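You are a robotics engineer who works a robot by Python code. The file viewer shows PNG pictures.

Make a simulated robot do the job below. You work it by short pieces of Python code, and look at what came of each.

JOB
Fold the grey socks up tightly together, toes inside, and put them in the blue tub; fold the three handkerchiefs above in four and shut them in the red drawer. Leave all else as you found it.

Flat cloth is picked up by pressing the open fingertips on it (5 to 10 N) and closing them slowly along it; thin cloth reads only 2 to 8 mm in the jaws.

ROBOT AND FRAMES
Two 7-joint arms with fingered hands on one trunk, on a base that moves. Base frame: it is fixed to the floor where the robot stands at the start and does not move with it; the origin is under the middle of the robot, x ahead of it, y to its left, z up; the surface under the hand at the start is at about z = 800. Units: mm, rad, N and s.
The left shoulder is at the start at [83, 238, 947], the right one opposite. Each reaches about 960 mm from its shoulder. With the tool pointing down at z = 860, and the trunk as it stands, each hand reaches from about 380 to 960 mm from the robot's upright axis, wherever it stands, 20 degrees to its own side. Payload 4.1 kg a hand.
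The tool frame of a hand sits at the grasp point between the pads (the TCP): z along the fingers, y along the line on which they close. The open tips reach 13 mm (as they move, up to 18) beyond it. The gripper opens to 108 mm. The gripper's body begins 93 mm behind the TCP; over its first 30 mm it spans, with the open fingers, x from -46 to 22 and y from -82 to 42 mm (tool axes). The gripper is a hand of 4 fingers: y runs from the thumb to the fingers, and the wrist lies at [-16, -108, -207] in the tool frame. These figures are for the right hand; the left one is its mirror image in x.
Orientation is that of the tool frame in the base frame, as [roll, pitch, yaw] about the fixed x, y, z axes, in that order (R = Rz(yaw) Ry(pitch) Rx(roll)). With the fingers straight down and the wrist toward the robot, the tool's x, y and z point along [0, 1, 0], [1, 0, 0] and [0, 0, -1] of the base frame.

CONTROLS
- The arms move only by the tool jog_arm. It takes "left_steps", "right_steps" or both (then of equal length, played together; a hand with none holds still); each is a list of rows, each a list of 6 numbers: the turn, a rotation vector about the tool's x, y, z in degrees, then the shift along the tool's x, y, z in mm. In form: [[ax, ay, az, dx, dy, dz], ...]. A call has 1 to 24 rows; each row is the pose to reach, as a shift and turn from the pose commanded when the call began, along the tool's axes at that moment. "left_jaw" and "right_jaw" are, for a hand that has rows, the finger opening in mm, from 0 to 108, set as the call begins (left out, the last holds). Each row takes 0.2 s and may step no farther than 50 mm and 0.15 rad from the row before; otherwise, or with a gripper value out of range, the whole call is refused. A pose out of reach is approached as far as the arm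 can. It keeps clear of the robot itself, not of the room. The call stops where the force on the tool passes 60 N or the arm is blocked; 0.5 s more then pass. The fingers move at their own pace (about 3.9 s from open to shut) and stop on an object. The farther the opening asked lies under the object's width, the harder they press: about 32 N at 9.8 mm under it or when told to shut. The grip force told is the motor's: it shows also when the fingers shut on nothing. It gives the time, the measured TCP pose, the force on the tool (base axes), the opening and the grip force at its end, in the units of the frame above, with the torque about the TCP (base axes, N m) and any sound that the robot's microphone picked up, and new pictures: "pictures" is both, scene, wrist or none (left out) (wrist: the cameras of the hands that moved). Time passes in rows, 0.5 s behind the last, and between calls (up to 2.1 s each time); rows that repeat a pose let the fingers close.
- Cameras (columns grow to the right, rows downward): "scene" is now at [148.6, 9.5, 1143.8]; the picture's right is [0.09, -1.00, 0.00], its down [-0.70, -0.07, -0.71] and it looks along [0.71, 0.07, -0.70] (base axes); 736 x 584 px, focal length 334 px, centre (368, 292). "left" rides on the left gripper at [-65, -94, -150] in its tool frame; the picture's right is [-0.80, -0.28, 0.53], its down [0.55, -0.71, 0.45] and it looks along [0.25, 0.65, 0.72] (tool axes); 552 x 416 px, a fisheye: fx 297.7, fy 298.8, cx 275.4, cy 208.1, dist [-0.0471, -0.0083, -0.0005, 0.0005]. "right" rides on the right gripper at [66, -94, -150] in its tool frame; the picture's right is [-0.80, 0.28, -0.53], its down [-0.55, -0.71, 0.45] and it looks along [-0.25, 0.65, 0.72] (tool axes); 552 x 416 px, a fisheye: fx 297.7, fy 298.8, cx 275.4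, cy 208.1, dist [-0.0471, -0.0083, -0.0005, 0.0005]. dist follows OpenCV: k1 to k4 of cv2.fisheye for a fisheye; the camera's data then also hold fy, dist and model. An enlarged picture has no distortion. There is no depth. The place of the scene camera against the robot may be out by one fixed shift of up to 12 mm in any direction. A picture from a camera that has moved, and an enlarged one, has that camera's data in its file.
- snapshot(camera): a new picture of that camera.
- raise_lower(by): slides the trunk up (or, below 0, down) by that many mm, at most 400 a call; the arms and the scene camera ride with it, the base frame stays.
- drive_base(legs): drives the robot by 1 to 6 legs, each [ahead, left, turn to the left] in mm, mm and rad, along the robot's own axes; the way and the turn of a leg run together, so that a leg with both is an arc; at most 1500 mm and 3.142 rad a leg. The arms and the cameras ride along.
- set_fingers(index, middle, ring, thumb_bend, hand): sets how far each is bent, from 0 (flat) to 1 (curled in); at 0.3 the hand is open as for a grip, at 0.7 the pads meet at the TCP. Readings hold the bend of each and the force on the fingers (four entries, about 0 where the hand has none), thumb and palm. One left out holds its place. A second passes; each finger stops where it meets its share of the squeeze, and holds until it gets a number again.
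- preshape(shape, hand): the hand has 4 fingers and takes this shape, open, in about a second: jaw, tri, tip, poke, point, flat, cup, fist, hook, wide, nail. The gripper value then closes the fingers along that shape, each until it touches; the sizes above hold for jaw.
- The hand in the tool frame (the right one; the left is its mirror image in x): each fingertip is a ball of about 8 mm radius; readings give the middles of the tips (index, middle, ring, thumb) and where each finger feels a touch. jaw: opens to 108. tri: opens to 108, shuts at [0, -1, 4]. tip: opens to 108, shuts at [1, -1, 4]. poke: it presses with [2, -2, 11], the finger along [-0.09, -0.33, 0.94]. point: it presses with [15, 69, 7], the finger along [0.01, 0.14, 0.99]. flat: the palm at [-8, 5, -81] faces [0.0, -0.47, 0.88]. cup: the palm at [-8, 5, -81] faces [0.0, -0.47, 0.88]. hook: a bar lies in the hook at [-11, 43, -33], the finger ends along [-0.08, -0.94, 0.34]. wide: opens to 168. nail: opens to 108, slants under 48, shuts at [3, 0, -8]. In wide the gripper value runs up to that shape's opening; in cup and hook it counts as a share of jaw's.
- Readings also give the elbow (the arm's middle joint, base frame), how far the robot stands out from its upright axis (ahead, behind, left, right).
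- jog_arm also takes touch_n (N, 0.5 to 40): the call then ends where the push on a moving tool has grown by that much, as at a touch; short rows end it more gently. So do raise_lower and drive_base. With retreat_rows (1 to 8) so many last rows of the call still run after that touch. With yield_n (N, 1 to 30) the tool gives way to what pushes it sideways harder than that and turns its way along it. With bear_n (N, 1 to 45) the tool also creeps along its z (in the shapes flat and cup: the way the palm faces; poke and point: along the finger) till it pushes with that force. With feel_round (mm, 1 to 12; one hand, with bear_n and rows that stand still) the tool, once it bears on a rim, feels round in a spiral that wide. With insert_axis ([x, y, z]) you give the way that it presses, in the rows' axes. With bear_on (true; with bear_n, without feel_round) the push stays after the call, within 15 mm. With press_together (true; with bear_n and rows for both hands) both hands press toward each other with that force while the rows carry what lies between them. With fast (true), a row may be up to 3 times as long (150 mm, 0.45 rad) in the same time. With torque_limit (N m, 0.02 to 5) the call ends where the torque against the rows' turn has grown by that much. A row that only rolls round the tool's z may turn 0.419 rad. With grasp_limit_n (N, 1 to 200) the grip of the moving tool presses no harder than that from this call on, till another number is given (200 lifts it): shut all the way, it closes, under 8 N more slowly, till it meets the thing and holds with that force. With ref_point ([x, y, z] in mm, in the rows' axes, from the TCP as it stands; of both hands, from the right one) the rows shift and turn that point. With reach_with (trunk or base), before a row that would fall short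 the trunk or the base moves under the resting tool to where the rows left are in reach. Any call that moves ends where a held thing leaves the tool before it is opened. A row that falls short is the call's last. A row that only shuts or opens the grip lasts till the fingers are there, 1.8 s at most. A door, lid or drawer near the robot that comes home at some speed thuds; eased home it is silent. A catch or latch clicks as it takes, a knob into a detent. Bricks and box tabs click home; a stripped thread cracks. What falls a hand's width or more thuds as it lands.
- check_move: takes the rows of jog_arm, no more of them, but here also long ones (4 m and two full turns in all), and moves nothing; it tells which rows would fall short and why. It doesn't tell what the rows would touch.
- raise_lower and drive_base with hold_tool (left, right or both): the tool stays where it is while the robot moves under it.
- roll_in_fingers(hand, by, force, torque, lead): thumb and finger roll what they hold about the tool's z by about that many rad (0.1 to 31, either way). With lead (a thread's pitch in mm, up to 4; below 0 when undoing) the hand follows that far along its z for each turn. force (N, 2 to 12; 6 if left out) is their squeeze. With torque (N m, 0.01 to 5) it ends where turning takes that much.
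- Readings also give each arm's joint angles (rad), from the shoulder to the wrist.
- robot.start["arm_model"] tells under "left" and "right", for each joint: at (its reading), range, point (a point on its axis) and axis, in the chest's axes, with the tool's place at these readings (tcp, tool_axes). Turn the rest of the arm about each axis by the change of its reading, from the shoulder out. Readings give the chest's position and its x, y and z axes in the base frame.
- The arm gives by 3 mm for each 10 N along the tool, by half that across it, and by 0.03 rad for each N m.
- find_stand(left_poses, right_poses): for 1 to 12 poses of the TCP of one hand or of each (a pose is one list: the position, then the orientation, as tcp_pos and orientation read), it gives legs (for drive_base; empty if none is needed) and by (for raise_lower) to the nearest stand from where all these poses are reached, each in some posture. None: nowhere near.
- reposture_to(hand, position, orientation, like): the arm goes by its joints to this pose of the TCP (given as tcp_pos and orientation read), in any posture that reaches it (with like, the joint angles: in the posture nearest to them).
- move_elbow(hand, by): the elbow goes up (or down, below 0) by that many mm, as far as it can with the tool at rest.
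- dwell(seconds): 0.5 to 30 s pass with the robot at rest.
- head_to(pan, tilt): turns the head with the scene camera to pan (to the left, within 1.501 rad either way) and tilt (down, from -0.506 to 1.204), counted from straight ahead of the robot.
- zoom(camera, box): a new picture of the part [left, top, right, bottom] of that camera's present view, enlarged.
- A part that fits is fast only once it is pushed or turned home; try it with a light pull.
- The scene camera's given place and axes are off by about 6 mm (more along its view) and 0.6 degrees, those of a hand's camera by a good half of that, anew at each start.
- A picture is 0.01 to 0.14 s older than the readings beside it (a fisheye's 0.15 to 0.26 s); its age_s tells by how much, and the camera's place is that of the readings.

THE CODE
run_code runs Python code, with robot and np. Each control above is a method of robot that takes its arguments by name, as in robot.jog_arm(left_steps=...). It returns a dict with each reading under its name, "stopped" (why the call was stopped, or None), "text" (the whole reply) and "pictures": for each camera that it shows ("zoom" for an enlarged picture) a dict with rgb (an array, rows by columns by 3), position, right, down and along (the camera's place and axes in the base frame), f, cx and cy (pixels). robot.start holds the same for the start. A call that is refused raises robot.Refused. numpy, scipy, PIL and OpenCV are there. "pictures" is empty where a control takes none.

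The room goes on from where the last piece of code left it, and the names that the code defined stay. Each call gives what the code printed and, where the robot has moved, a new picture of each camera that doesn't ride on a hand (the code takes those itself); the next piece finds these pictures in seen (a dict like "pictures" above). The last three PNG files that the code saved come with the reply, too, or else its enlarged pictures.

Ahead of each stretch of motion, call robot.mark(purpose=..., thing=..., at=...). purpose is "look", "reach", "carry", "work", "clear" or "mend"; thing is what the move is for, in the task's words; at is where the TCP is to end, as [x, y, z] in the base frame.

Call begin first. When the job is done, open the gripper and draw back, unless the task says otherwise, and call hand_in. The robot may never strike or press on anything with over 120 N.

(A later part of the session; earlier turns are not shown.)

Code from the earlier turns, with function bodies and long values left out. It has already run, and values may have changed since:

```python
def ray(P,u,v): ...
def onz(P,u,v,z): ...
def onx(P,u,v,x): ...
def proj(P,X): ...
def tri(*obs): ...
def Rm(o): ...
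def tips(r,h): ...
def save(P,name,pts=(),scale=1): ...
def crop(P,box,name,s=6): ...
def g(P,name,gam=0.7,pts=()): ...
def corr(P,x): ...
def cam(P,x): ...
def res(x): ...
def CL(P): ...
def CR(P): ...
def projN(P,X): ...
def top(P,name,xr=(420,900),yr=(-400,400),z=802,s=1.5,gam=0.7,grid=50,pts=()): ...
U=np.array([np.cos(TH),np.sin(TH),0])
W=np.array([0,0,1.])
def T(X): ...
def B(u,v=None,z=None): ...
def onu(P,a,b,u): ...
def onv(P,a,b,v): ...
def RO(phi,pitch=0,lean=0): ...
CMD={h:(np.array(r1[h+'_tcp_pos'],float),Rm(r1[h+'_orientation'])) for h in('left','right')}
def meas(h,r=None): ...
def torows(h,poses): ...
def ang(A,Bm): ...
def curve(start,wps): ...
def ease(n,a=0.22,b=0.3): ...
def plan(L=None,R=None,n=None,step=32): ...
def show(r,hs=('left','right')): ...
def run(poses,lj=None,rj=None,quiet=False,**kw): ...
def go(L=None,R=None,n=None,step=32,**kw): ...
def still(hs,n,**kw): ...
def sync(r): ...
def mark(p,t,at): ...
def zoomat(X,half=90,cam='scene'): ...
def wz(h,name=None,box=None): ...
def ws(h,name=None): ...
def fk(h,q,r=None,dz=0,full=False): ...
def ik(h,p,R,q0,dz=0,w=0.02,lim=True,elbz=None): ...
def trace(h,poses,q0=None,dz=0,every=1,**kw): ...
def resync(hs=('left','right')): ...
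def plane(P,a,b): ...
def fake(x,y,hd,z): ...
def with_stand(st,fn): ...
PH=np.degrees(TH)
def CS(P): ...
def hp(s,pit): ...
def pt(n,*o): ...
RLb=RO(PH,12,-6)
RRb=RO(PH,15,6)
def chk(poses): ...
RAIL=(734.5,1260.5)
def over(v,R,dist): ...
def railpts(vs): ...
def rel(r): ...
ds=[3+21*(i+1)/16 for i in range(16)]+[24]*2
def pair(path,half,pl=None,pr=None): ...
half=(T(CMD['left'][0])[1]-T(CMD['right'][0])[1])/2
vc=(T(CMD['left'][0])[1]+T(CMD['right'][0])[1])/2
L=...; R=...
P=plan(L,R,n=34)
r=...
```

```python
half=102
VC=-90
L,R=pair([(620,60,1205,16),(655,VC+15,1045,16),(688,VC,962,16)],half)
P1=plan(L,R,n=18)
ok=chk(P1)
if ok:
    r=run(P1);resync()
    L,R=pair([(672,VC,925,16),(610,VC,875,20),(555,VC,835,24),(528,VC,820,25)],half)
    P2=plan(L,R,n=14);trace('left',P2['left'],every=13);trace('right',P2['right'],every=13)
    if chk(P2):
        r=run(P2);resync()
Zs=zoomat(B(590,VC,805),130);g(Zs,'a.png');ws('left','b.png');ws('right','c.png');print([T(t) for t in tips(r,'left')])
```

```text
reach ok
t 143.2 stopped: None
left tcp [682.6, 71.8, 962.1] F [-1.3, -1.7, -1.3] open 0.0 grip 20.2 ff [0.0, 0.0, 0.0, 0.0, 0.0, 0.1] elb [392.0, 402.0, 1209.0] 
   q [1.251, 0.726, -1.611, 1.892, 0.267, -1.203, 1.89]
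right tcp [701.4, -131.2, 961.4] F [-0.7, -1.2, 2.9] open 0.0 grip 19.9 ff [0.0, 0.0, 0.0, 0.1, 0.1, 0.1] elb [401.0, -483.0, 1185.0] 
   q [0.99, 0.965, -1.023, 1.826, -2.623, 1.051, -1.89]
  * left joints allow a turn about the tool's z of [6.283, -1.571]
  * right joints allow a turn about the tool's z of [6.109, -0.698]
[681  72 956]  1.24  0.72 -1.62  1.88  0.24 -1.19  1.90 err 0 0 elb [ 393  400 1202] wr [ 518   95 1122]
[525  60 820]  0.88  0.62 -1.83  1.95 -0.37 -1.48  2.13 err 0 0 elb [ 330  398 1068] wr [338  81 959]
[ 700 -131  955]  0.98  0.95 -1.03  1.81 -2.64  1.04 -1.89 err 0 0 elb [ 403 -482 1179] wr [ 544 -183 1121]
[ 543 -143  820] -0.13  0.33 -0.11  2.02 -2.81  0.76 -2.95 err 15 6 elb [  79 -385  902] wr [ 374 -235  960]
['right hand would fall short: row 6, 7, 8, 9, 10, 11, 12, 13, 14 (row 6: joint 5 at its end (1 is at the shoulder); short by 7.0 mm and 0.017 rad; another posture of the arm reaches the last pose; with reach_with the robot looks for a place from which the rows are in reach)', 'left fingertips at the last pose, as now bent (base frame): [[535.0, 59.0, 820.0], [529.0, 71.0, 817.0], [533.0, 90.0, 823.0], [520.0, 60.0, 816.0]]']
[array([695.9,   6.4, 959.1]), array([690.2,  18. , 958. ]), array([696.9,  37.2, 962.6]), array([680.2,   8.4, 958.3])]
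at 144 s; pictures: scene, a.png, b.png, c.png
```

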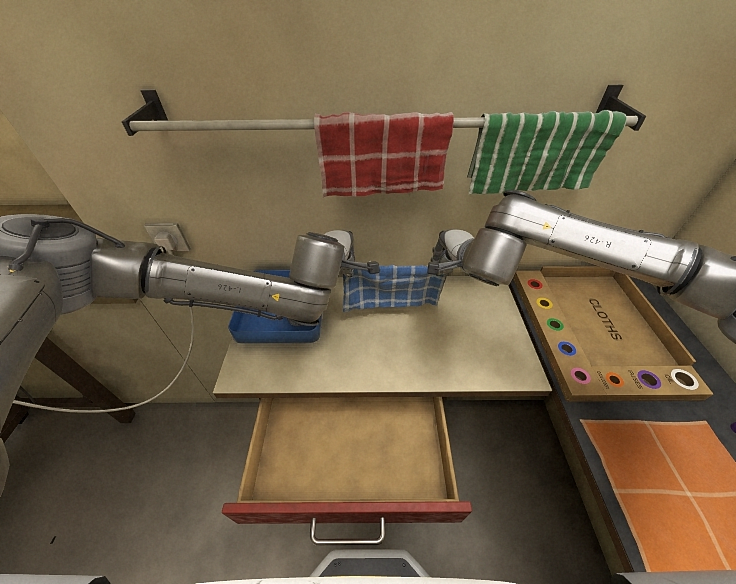

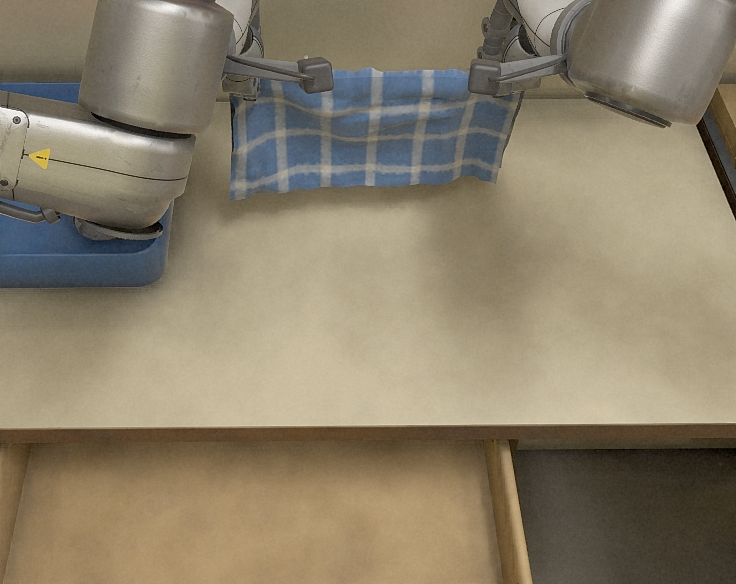

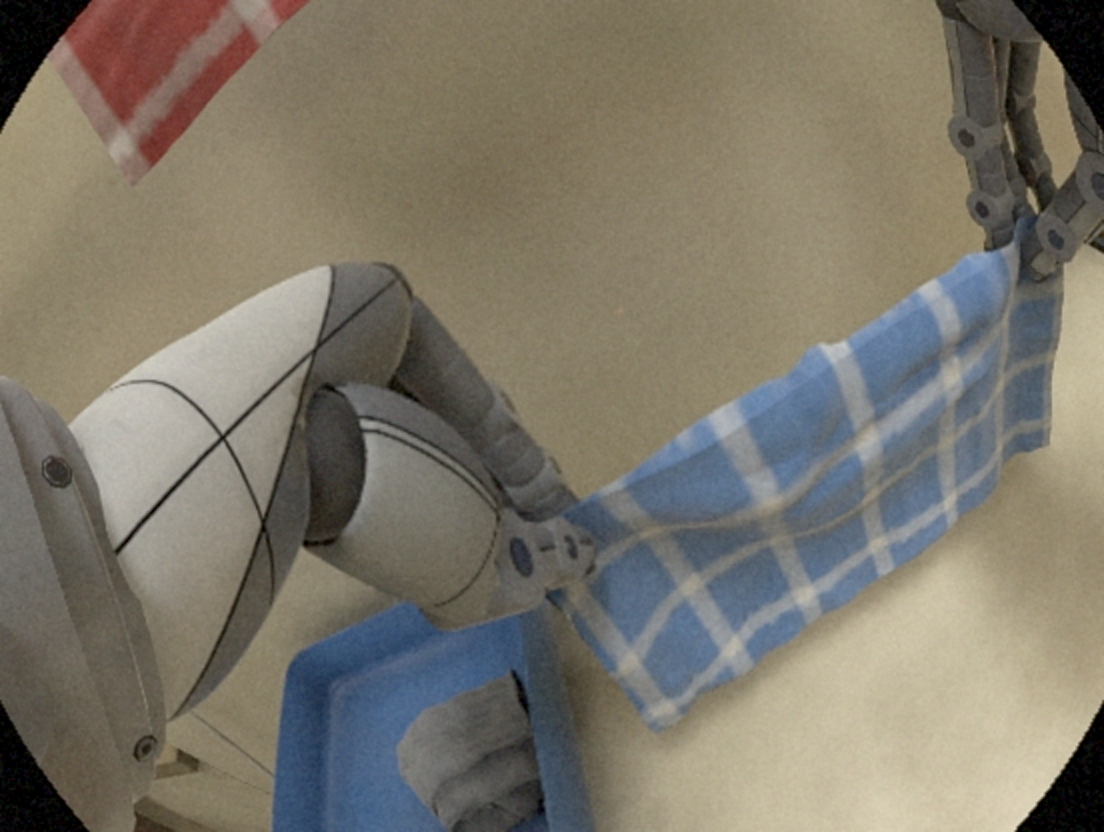

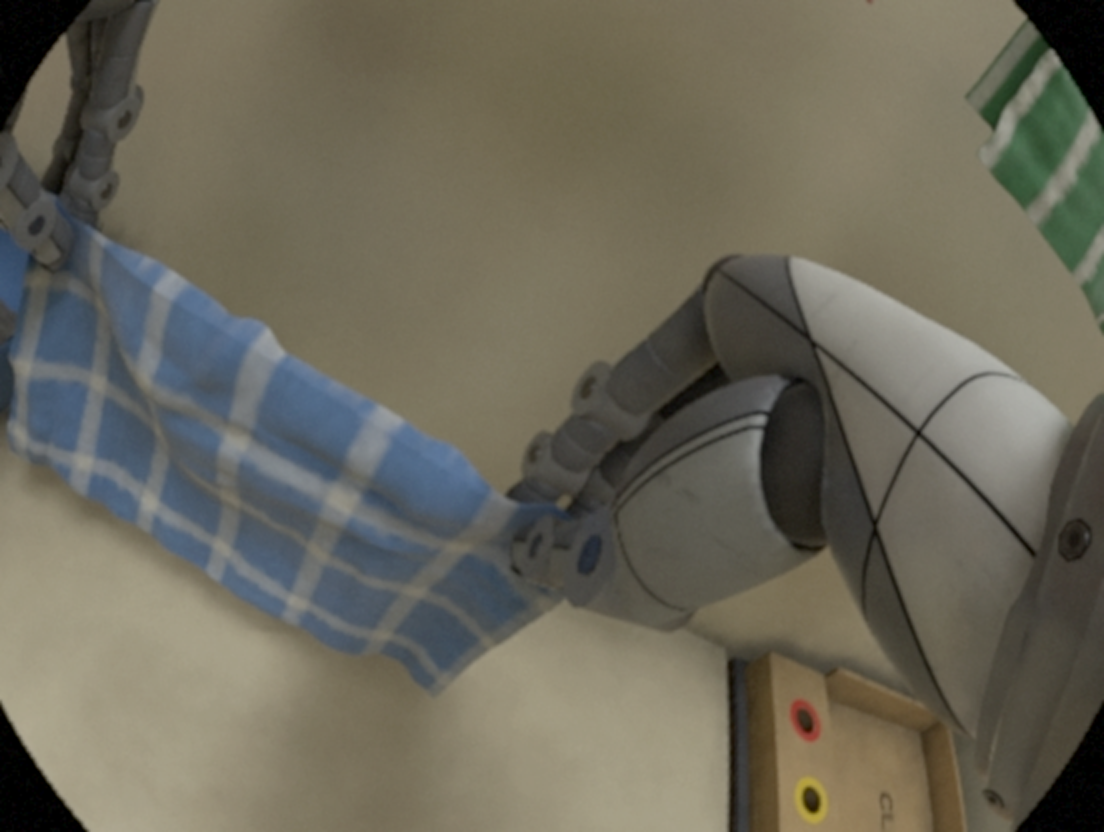

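```python
def pair2(path,half,rphi=0,rlean=6,rp=None):
    L=[];R=[]
    for i,(u,v,z,pit) in enumerate(path):
        f=(i+1)/len(path)
        L.append((B(u,v+half,z),RO(PH,pit,-6)));R.append((B(u,v-half,z),RO(PH+rphi*f,pit if rp is None else 16+(rp-16)*f,6+(rlean-6)*f)))
    return L,R
for rp,rphi,rl in[(0,0,6),(-10,0,6),(10,15,6),(10,0,-5),(20,15,0),(20,20,-5)]:
    L,R=pair2([(672,VC,925,16),(610,VC,875,20),(555,VC,835,24),(528,VC,820,25)],half,rphi,rl,rp)
    P2=plan(L,R,n=14);print(rp,rphi,rl);trace('right',P2['right'],every=20);chk(P2)
print('away')
L,R=pair([(590,VC,950,10),(600,VC,925,5),(660,VC,875,-8),(715,VC,835,-18),(742,VC,820,-22)],half)
P3=plan(L,R,n=18);trace('right',P3['right'],every=6);trace('left',P3['left'],every=6);chk(P3)
```

```text
0 0 6
[ 700 -131  955]  0.99  0.95 -1.03  1.80 -2.62  1.04 -1.90 err 0 0 elb [ 404 -481 1181] wr [ 546 -183 1124]
[ 543 -143  820]  0.76  0.95 -1.13  1.99 -2.66  1.13 -1.78 err 0 0 elb [ 359 -502 1119] wr [ 439 -191 1024]
reach ok
-10 0 6
[ 700 -131  955]  0.99  0.95 -1.03  1.80 -2.61  1.04 -1.90 err 0 0 elb [ 405 -481 1182] wr [ 547 -183 1125]
[ 543 -143  820]  0.83  0.94 -1.15  1.86 -2.40  1.12 -1.90 err 0 0 elb [ 376 -492 1133] wr [ 476 -187 1040]
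reach ok
10 15 6
[ 700 -131  955]  0.98  0.96 -1.03  1.81 -2.62  1.02 -1.90 err 0 0 elb [ 403 -483 1181] wr [ 545 -185 1122]
[ 543 -143  820]  0.66  1.02 -1.10  2.03 -2.81  0.85 -1.95 err 0 0 elb [ 328 -529 1116] wr [ 423 -228 1002]
reach ok
10 0 -5
[ 700 -131  955]  0.99  0.95 -1.03  1.81 -2.63  1.05 -1.89 err 0 0 elb [ 405 -480 1180] wr [ 544 -181 1123]
[ 543 -143  820]  1.58  0.57 -2.22  2.03 -2.78  1.26 -0.78 err 0 0 elb [ 492 -299 1295] wr [ 401 -154 1006]
reach ok
20 15 0
[ 700 -131  955]  0.98  0.96 -1.03  1.81 -2.64  1.03 -1.89 err 0 0 elb [ 403 -483 1180] wr [ 543 -184 1121]
[ 543 -143  820] -0.01  0.48 -0.24  2.03 -2.81  0.87 -2.95 err 3 1 elb [ 129 -428  922] wr [ 390 -224  978]
reach ok
20 20 -5
[ 700 -131  955]  0.98  0.96 -1.03  1.81 -2.64  1.03 -1.90 err 0 0 elb [ 403 -482 1180] wr [ 544 -184 1121]
[ 543 -143  820]  0.03  0.55 -0.31  2.03 -2.81  0.86 -2.95 err 5 2 elb [ 146 -450  935] wr [ 392 -225  981]
reach ok
away
[ 690 -132  961]  0.98  0.97 -1.02  1.85 -2.63  1.06 -1.88 err 0 0 elb [ 401 -487 1183] wr [ 534 -184 1128]
[ 611 -137  933]  0.93  1.01 -1.04  2.00 -2.53  1.18 -1.85 err 0 0 elb [ 387 -502 1178] wr [ 484 -186 1123]
[ 702 -129  854]  1.01  0.75 -1.08  1.26 -2.09  1.05 -2.37 err 0 0 elb [ 433 -416 1148] wr [ 647 -171 1077]
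[ 756 -124  820]  1.08  0.51 -1.02  0.68 -1.92  1.07 -2.76 err 0 0 elb [ 458 -325 1134] wr [ 736 -163 1050]
[672  71 962]  1.24  0.73 -1.62  1.92  0.25 -1.22  1.90 err 0 0 elb [ 392  403 1206] wr [ 509   94 1128]
[592  66 933]  1.20  0.76 -1.63  2.09  0.35 -1.32  1.92 err 0 0 elb [ 382  415 1196] wr [ 458   92 1123]
[684  75 854]  1.25  0.59 -1.60  1.53  0.92 -0.98  1.50 err 0 0 elb [ 413  354 1191] wr [ 622  107 1077]
[738  80 820]  1.26  0.36 -1.54  1.00  1.30 -0.95  1.05 err 0 0 elb [ 430  273 1169] wr [ 711  115 1050]
reach ok
at 144 s; pictures: scene
```

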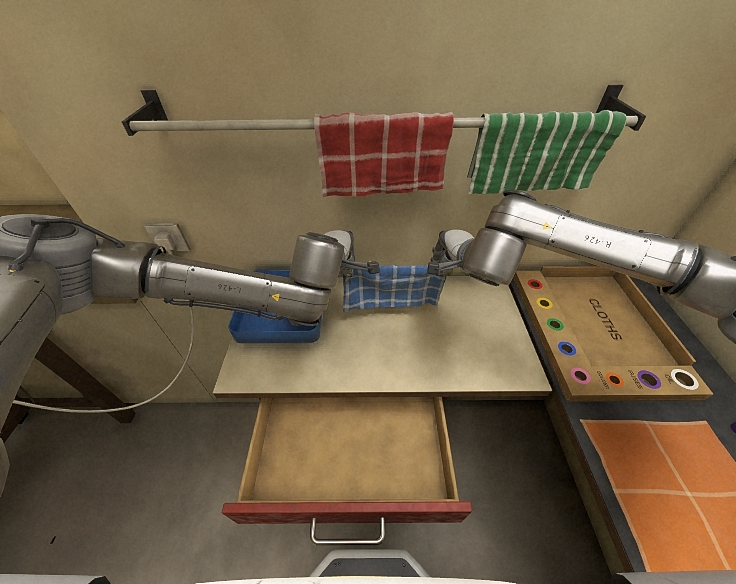

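```python
def laypath(VC,half,u0=672,p0=16):
    L=[];R=[]
    for (du,z,f) in[(0,925,.25),(-62,876,.6),(-117,837,.9),(-144,821,1)]:
        L.append((B(u0+du,VC+half,z),RO(PH,p0+(14-p0)*f,-6)));R.append((B(u0+du,VC-half,z),RO(PH,p0+(2-p0)*f,6)))
    return L,R
L,R=laypath(VC,half);P2=plan(L,R,n=14)
mark('work','blue handkerchief: lay it folded in half',L[-1][0])
if chk(P2): r=run(P2);resync()
Zs=zoomat(B(590,VC,805),110);g(Zs,'a.png');ws('left','b.png');ws('right','c.png');print([T(t) for t in tips(r,'left')])
```

```text
reach ok
t 146.8 stopped: None
left tcp [524.6, 59.6, 822.0] F [1.2, -1.8, -1.6] open 0.0 grip 19.9 ff [0.0, 0.0, 0.0, 0.1, 0.0, 0.0] elb [342.0, 405.0, 1094.0] 
   q [0.944, 0.651, -1.782, 2.021, -0.112, -1.414, 2.07]
right tcp [543.9, -143.4, 821.4] F [-0.5, 1.2, 3.4] open 0.0 grip 20.3 ff [0.0, 0.0, 0.0, 0.0, 0.0, 0.0] elb [353.0, -504.0, 1119.0] 
   q [0.749, 0.956, -1.129, 2.019, -2.724, 1.14, -1.749]
  * left joints allow a turn about the tool's z of [5.585, -1.222]
  * right joints allow a turn about the tool's z of [6.109, -0.873]
[array([537.3,   8.7, 818.7]), array([531.6,  20.2, 817.7]), array([538.5,  39.4, 822.2]), array([521.6,  10.7, 818.4])]
at 147 s; pictures: scene, a.png, b.png, c.png
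```

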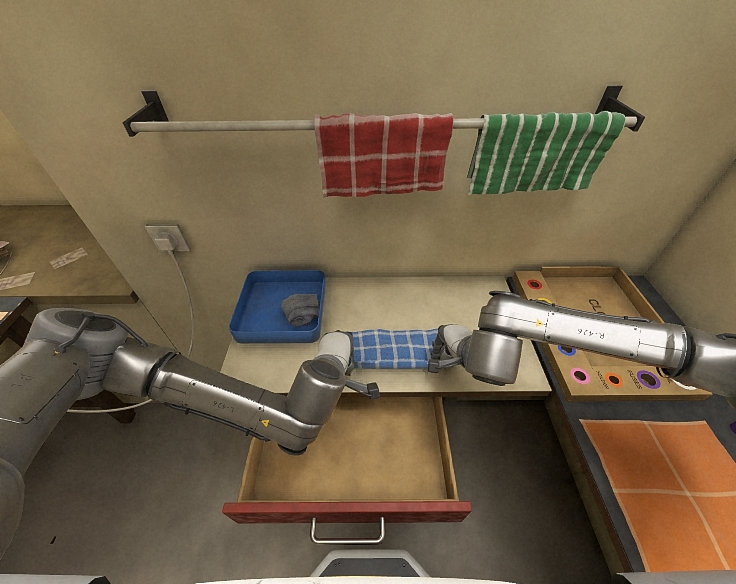

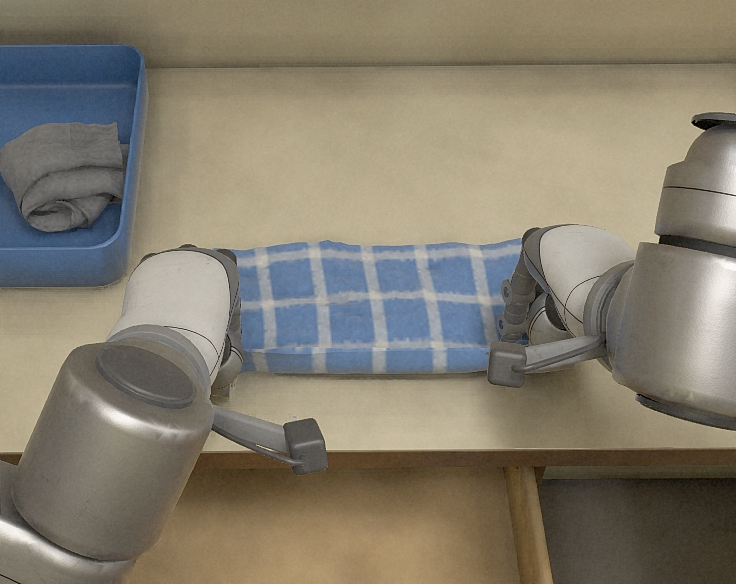

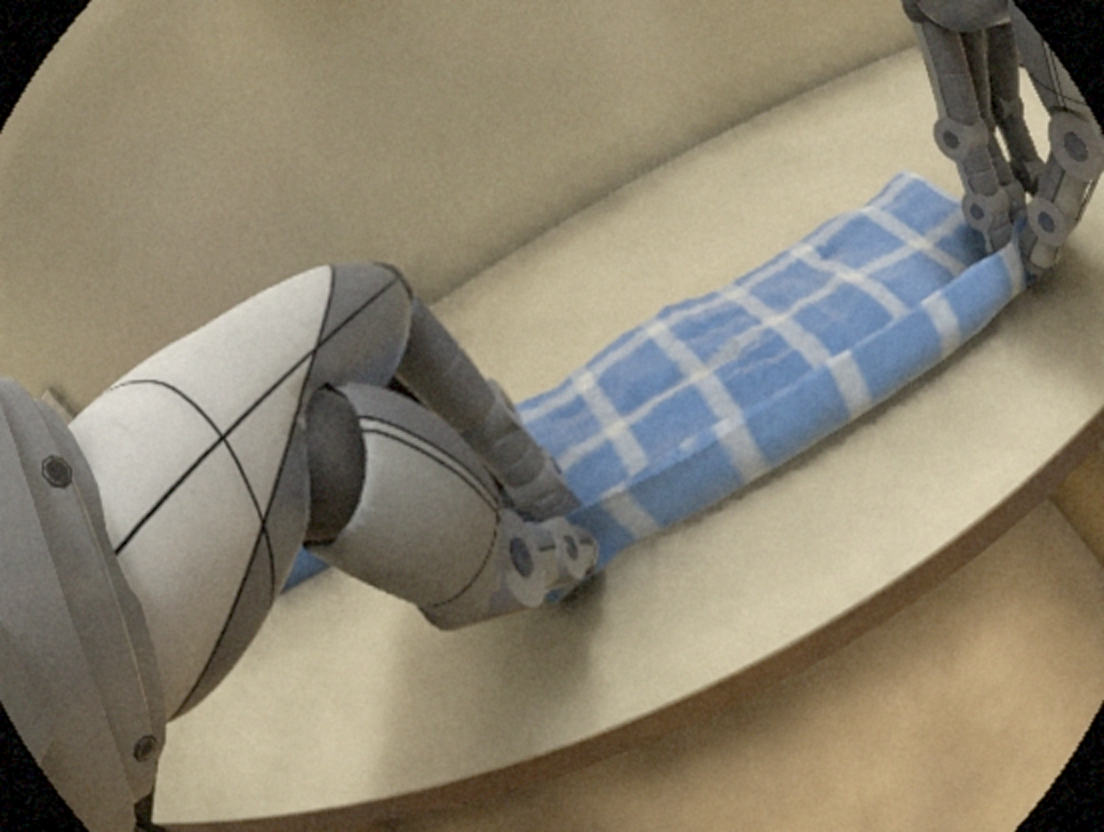

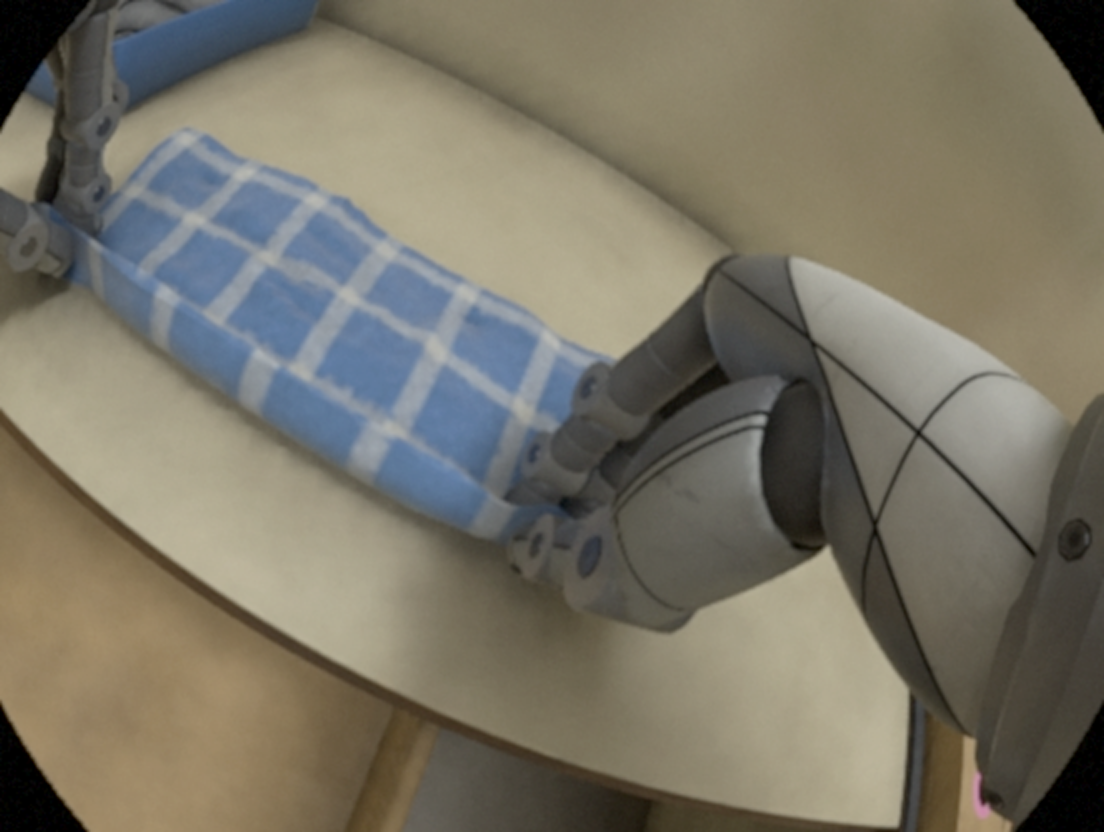

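```python
def release_pair():
    out={}
    for h,sg in(('left',1),('right',-1)):
        p,R=CMD[h]
        a=[(p-U*x+W*z,R) for x,z in[(2,0),(7,0),(13,0),(19,0),(25,1),(30,3),(34,8)]]
        out[h]=a
    return out
def cont(h,first,wps,n):
    old=CMD[h];CMD[h]=first[-1];q=plan(**{h[0].upper():wps},n=n)[h];CMD[h]=old;return first+q
P=release_pair()
P['left']=cont('left',P['left'],[(B(497,VC+104,862),RO(PH-3,12,-6)),(B(530,VC+85,900),RO(PH-30,6,-6))],8)
P['right']=cont('right',P['right'],[(B(497,VC-108,862),RO(PH,2,6)),(B(550,VC-235,905),RO(PH-5,0,6))],8)
mark('clear','blue handkerchief',P['left'][-1][0])
if chk(P): r=run(P,lj=44,rj=44,grasp_limit_n=200);resync()
Zs=zoomat(B(580,VC,805),110);g(Zs,'a.png');WL=ws('left','b.png');WR=ws('right','c.png')
```

```text
reach ok
t 151.0 stopped: None
left tcp [529.8, 44.7, 899.7] F [-3.1, 0.1, -2.2] open 44.5 grip 0.2 ff [0.1, 0.0, 0.0, 0.0, 0.0, 0.1] elb [362.0, 447.0, 1207.0] 
   q [1.204, 0.852, -1.785, 2.15, 0.183, -0.887, 1.679]
right tcp [577.7, -272.2, 904.8] F [-0.7, -1.7, 1.4] open 42.8 grip 0.2 ff [0.0, 0.0, 0.1, 0.0, 0.0, 0.0] elb [305.0, -580.0, 1225.0] 
   q [0.801, 1.316, -1.054, 2.009, -2.368, 0.951, -1.902]
  * left joints allow a turn about the tool's z of [4.887, -1.745]
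  * right joints allow a turn about the tool's z of [5.585, -0.524]
at 151 s; pictures: scene, a.png, b.png, c.png
```

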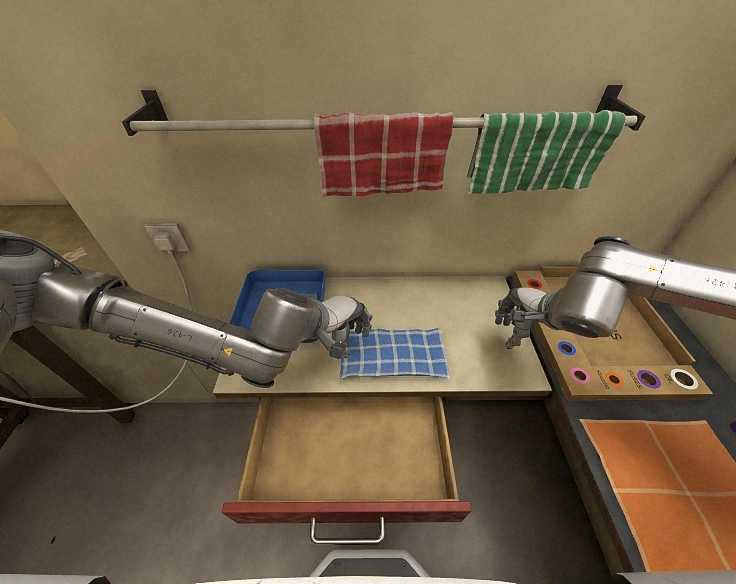

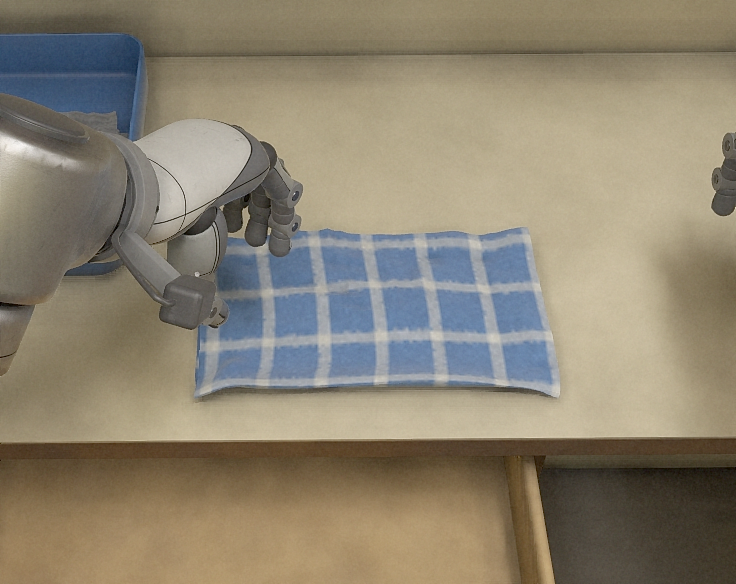

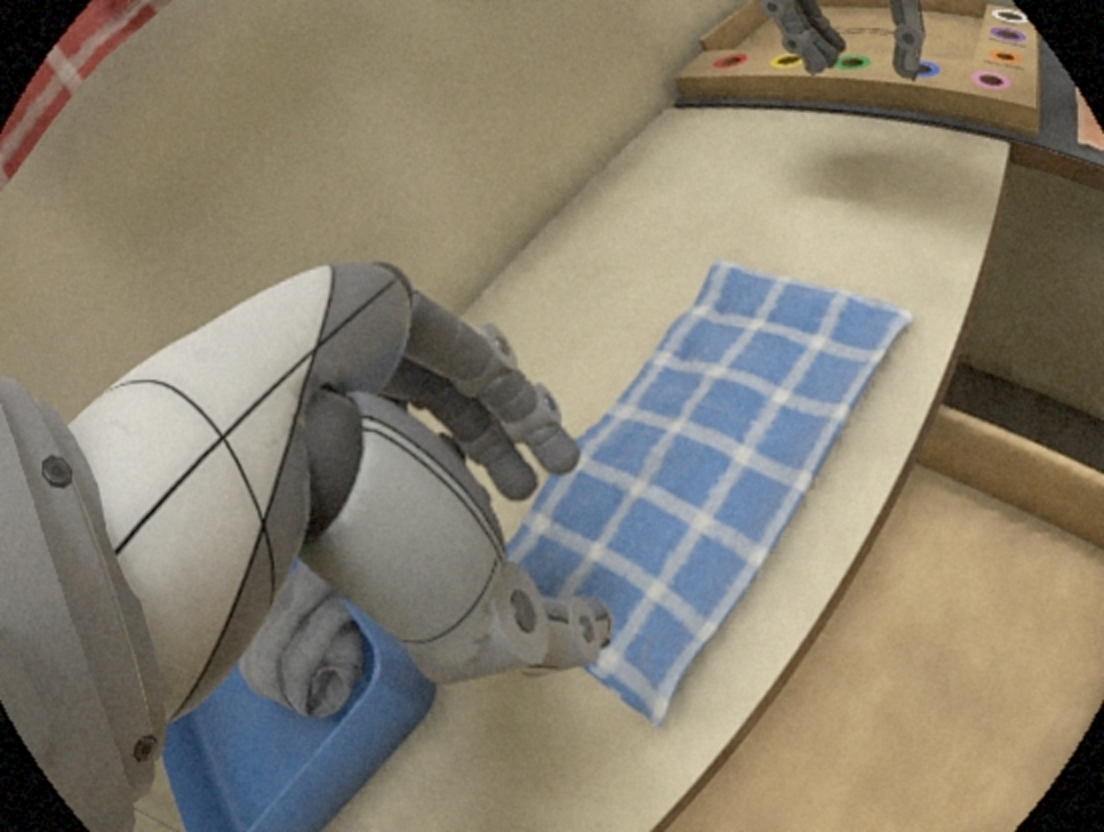

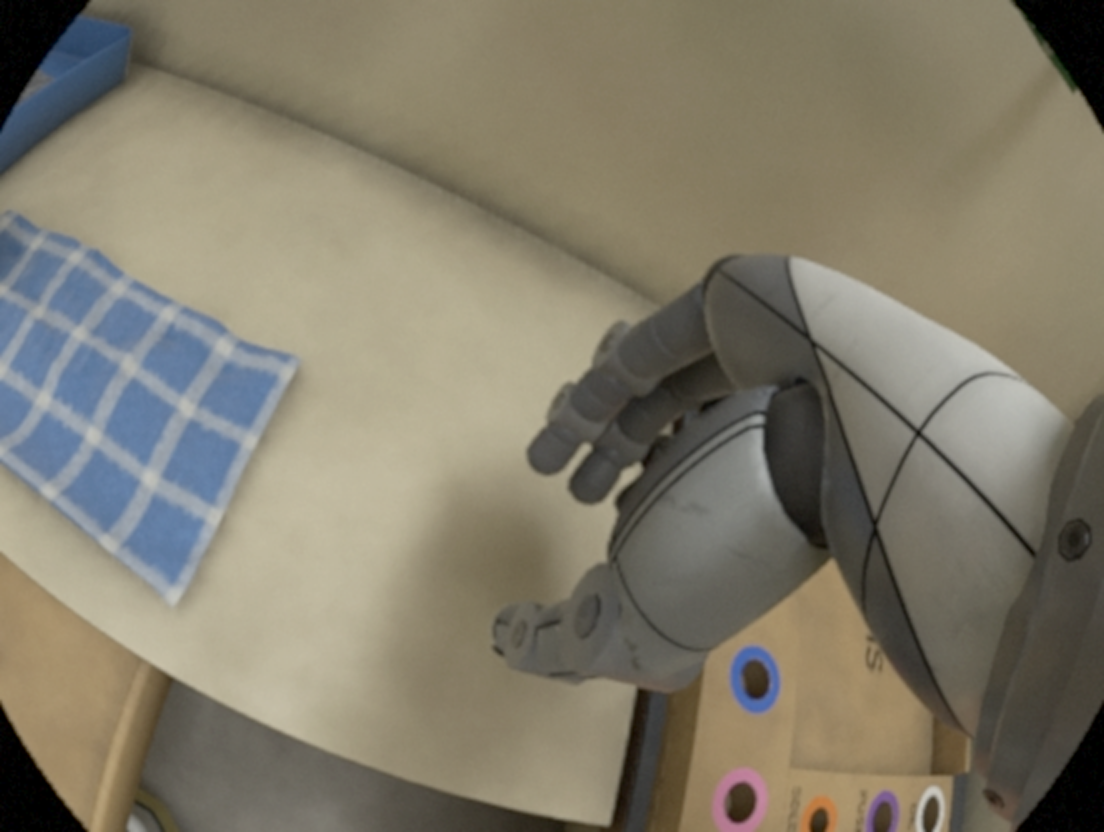

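```python
def topT(P,name,ur,vr,z,s=2.5,grid=25,pts=()):
    Q=dict(P)
    for k in('position','right','down','along'):Q[k]=T(P[k])
    return top(Q,name,xr=ur,yr=vr,z=z,s=s,grid=grid,pts=[T(p) for p in pts])
topT(Zs,'a.png',(460,680),(-250,70),806,3);topT(WL,'b.png',(460,680),(-250,70),806,3)
pt('NL',(Zs,195,399),(WL,658/2,727/2));pt('NR',(Zs,559,396),(WL,913/2,316/2),(WR,175/2,603/2));pt('FR',(Zs,526,228),(WL,714/2,265/2),(WR,298/2,358/2))
print(T(onz(WR,8/2,211/2,808)))
```

```text
NL [501.4  32.2 798.3] [1.2, 1.2]
NR [ 497.7 -210.6  805. ] [1.6, 1.1, 1.0]
FR [ 635.1 -208.   808.9] [2.5, 1.4, 1.3]
[627.2  40.5 808. ]
at 151 s; pictures: a.png, b.png
```

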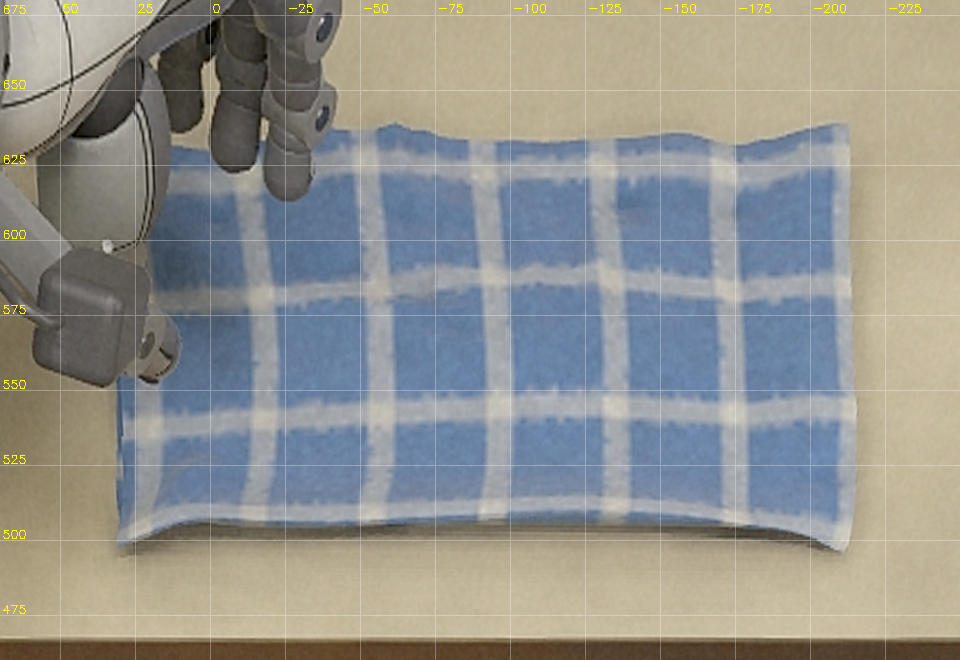

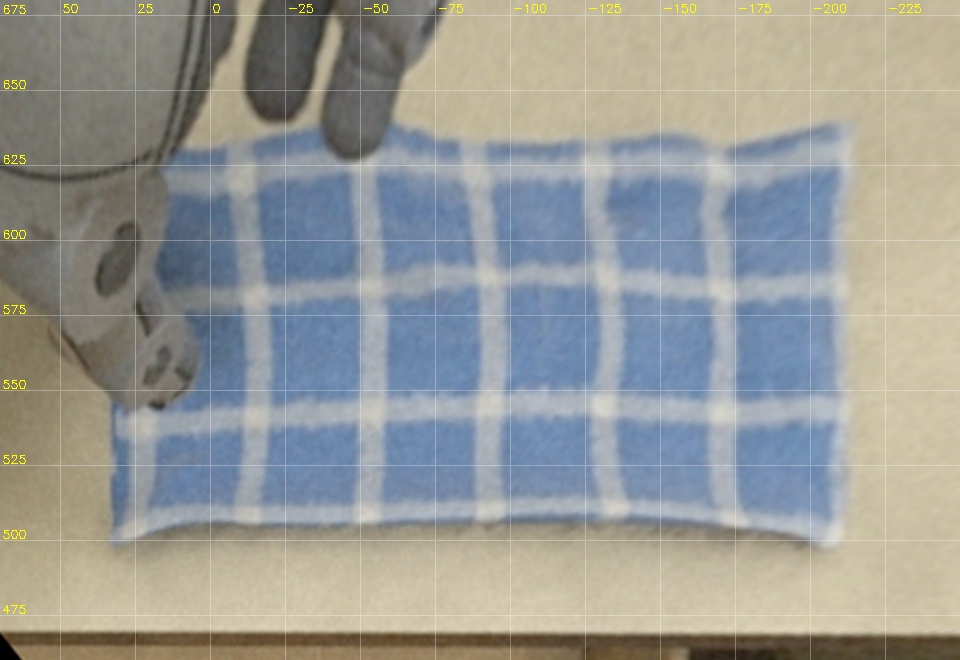

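```python
RM=RO(PH-89,0,-6);pm=B(563,-88,0)
P=plan(L=[(B(555,-65,880),RO(PH-72,2,-6)),(pm+W*842,RM),(pm+W*816,RM)],n=14)
trace('left',P['left'],every=4)
mark('reach','blue handkerchief, its middle line',pm+W*812)
if chk(P):
    r=run(P,lj=52);resync();print([T(t) for t in tips(r,'left')])
    r=go(L=[(pm+W*811.3,RM)],n=3);print([T(t) for t in tips(r,'left')])
    r=still(['left'],12,bear_n=8,lj=0);print([T(t) for t in tips(r,'left')])
Zs=zoomat(B(570,-88,815),90);g(Zs,'a.png');wz('left','b.png');ws('right','c.png');
```

```text
[531  42 900]  1.21  0.85 -1.79  2.13  0.19 -0.84  1.66 err 0 0 elb [ 364  444 1209] wr [ 433  133 1092]
[546  13 894]  1.37  0.79 -1.91  1.97  0.34 -0.45  1.40 err 0 0 elb [ 393  412 1250] wr [ 490  128 1090]
[560 -17 878]  1.58  0.59 -2.18  1.72  0.46  0.01  1.23 err 0 0 elb [ 432  330 1301] wr [ 555  103 1078]
[569 -36 824]  1.58  0.39 -2.33  1.43  0.45  0.32  1.16 err 0 0 elb [ 448  260 1273] wr [ 594   75 1028]
[569 -36 816]  1.57  0.38 -2.33  1.42  0.45  0.32  1.15 err 0 0 elb [ 448  259 1266] wr [ 594   75 1020]
reach ok
t 154.3 stopped: None
left tcp [568.3, -36.0, 816.3] F [-1.3, 0.0, -0.9] open 51.0 grip 0.0 ff [0.0, 0.1, 0.0, 0.0, 0.1, 0.0] elb [447.0, 259.0, 1274.0] 
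   q [1.593, 0.382, -2.346, 1.463, 0.52, 0.297, 1.096]
  * left joints allow a turn about the tool's z of [1.222, -3.316]
[array([ 553.6, -121.1,  813.4]), array([ 572.9, -122.3,  811.1]), array([ 590.5, -121.2,  813.2]), array([565.1, -53.7, 813.2])]
t 155.3 stopped: None
left tcp [568.5, -36.6, 813.4] F [0.9, -0.4, 4.0] open 51.0 grip 0.0 ff [0.0, 1.3, 0.1, 0.1, 0.0, 0.1] elb [447.0, 260.0, 1270.1] 
   q [1.583, 0.382, -2.34, 1.456, 0.518, 0.295, 1.091]
  * left_touch [None, [13.7, 32.5, 11.8], None, None]
  * left joints allow a turn about the tool's z of [1.222, -3.316]
[array([ 553.8, -121.8,  810.6]), array([ 573.1, -120.4,  808.7]), array([ 590.7, -121.8,  810.5]), array([565.2, -54.3, 810.1])]
t 161.2 stopped: None
left tcp [569.0, -36.3, 813.2] F [1.5, 2.4, 8.2] open 0.0 grip 32.1 ff [0.1, 0.0, 0.0, 0.0, 0.0, 0.1] elb [447.0, 258.0, 1270.0] 
   q [1.585, 0.375, -2.347, 1.443, 0.522, 0.311, 1.096]
  * left_mean force [1.23, 2.15, 7.95]
  * right_mean force [1.1, -1.12, 1.65]
  * left joints allow a turn about the tool's z of [1.222, -3.316]
[array([553.7, -89.5, 810.2]), array([575.8, -88.3, 808.9]), array([589.8, -87.1, 810.4]), array([561.7, -76.9, 811. ])]
at 161 s; pictures: scene, a.png, b.png, c.png
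```

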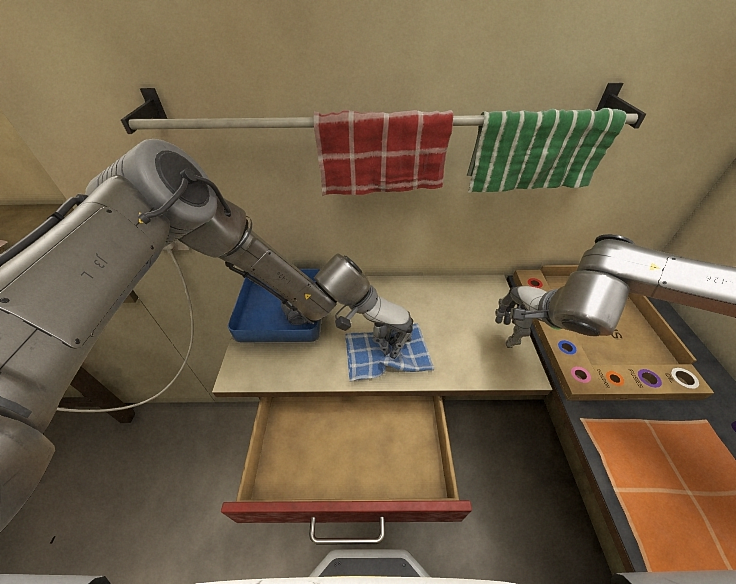

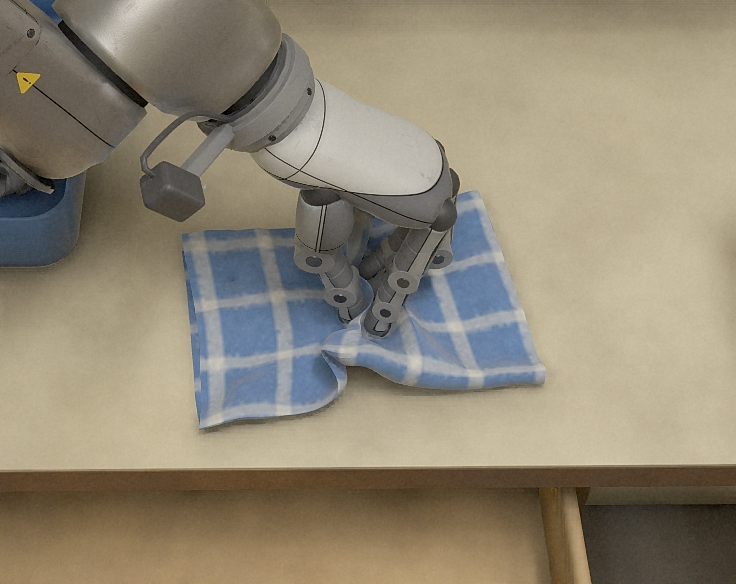

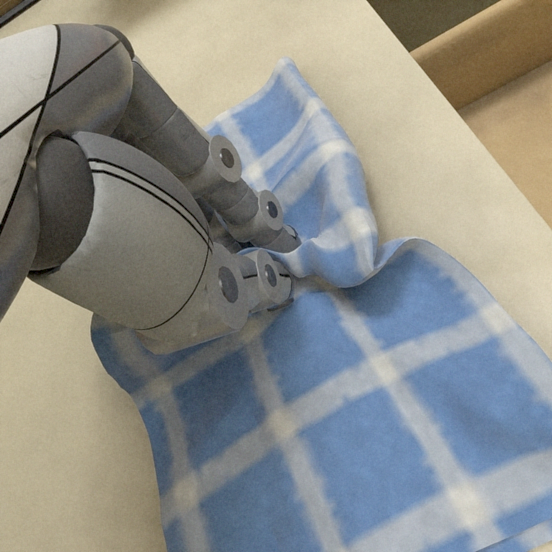

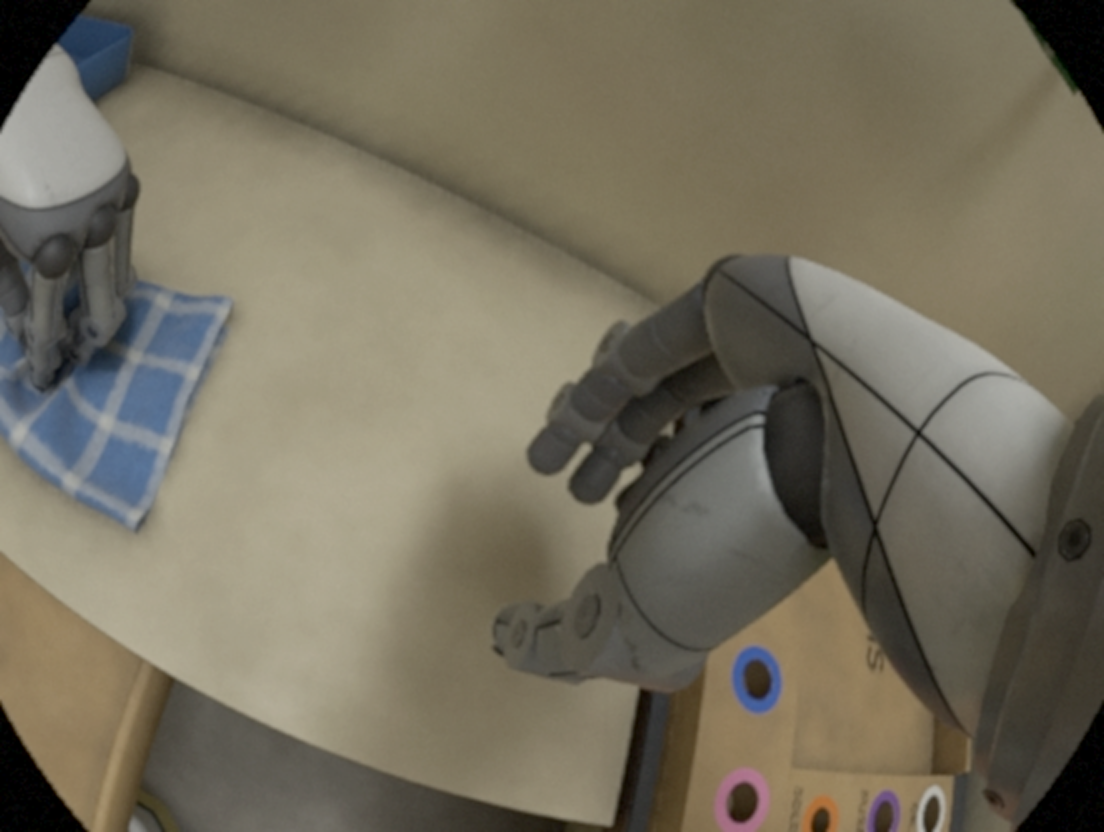

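```python
for q in[(182,234),(191,330),(200,430),(478,191),(515,290),(545,381)]:print(T(onz(Zs,*q,806)))
mark('work','blue handkerchief: second fold',pm+W*950)
p0=meas('left')[0]
r=go(L=[(B(563,-85,870),RM),(B(560,-85,950),RM)],n=10);resync()
Zs=zoomat(B(570,-88,880),90);g(Zs,'a.png');ws('left','b.png');ws('right','c.png');
```

```text
[620.4  23.2 806. ]
[552.5  15.1 806. ]
[489.5   7.9 806. ]
[ 651.7 -159.   806. ]
[ 578.  -172.7  806. ]
[ 517.8 -181.6  806. ]
t 163.7 stopped: None
left tcp [564.7, -33.6, 949.2] F [-1.2, 0.4, -2.8] open 0.0 grip 14.5 ff [0.1, 0.0, 0.0, 0.0, 0.0, 0.0] elb [430.0, 268.0, 1393.0] 
   q [1.874, 0.499, -2.372, 1.677, 0.515, 0.353, 1.225]
  * left joints allow a turn about the tool's z of [2.443, -3.316]
at 165 s; pictures: scene, a.png, b.png, c.png
```

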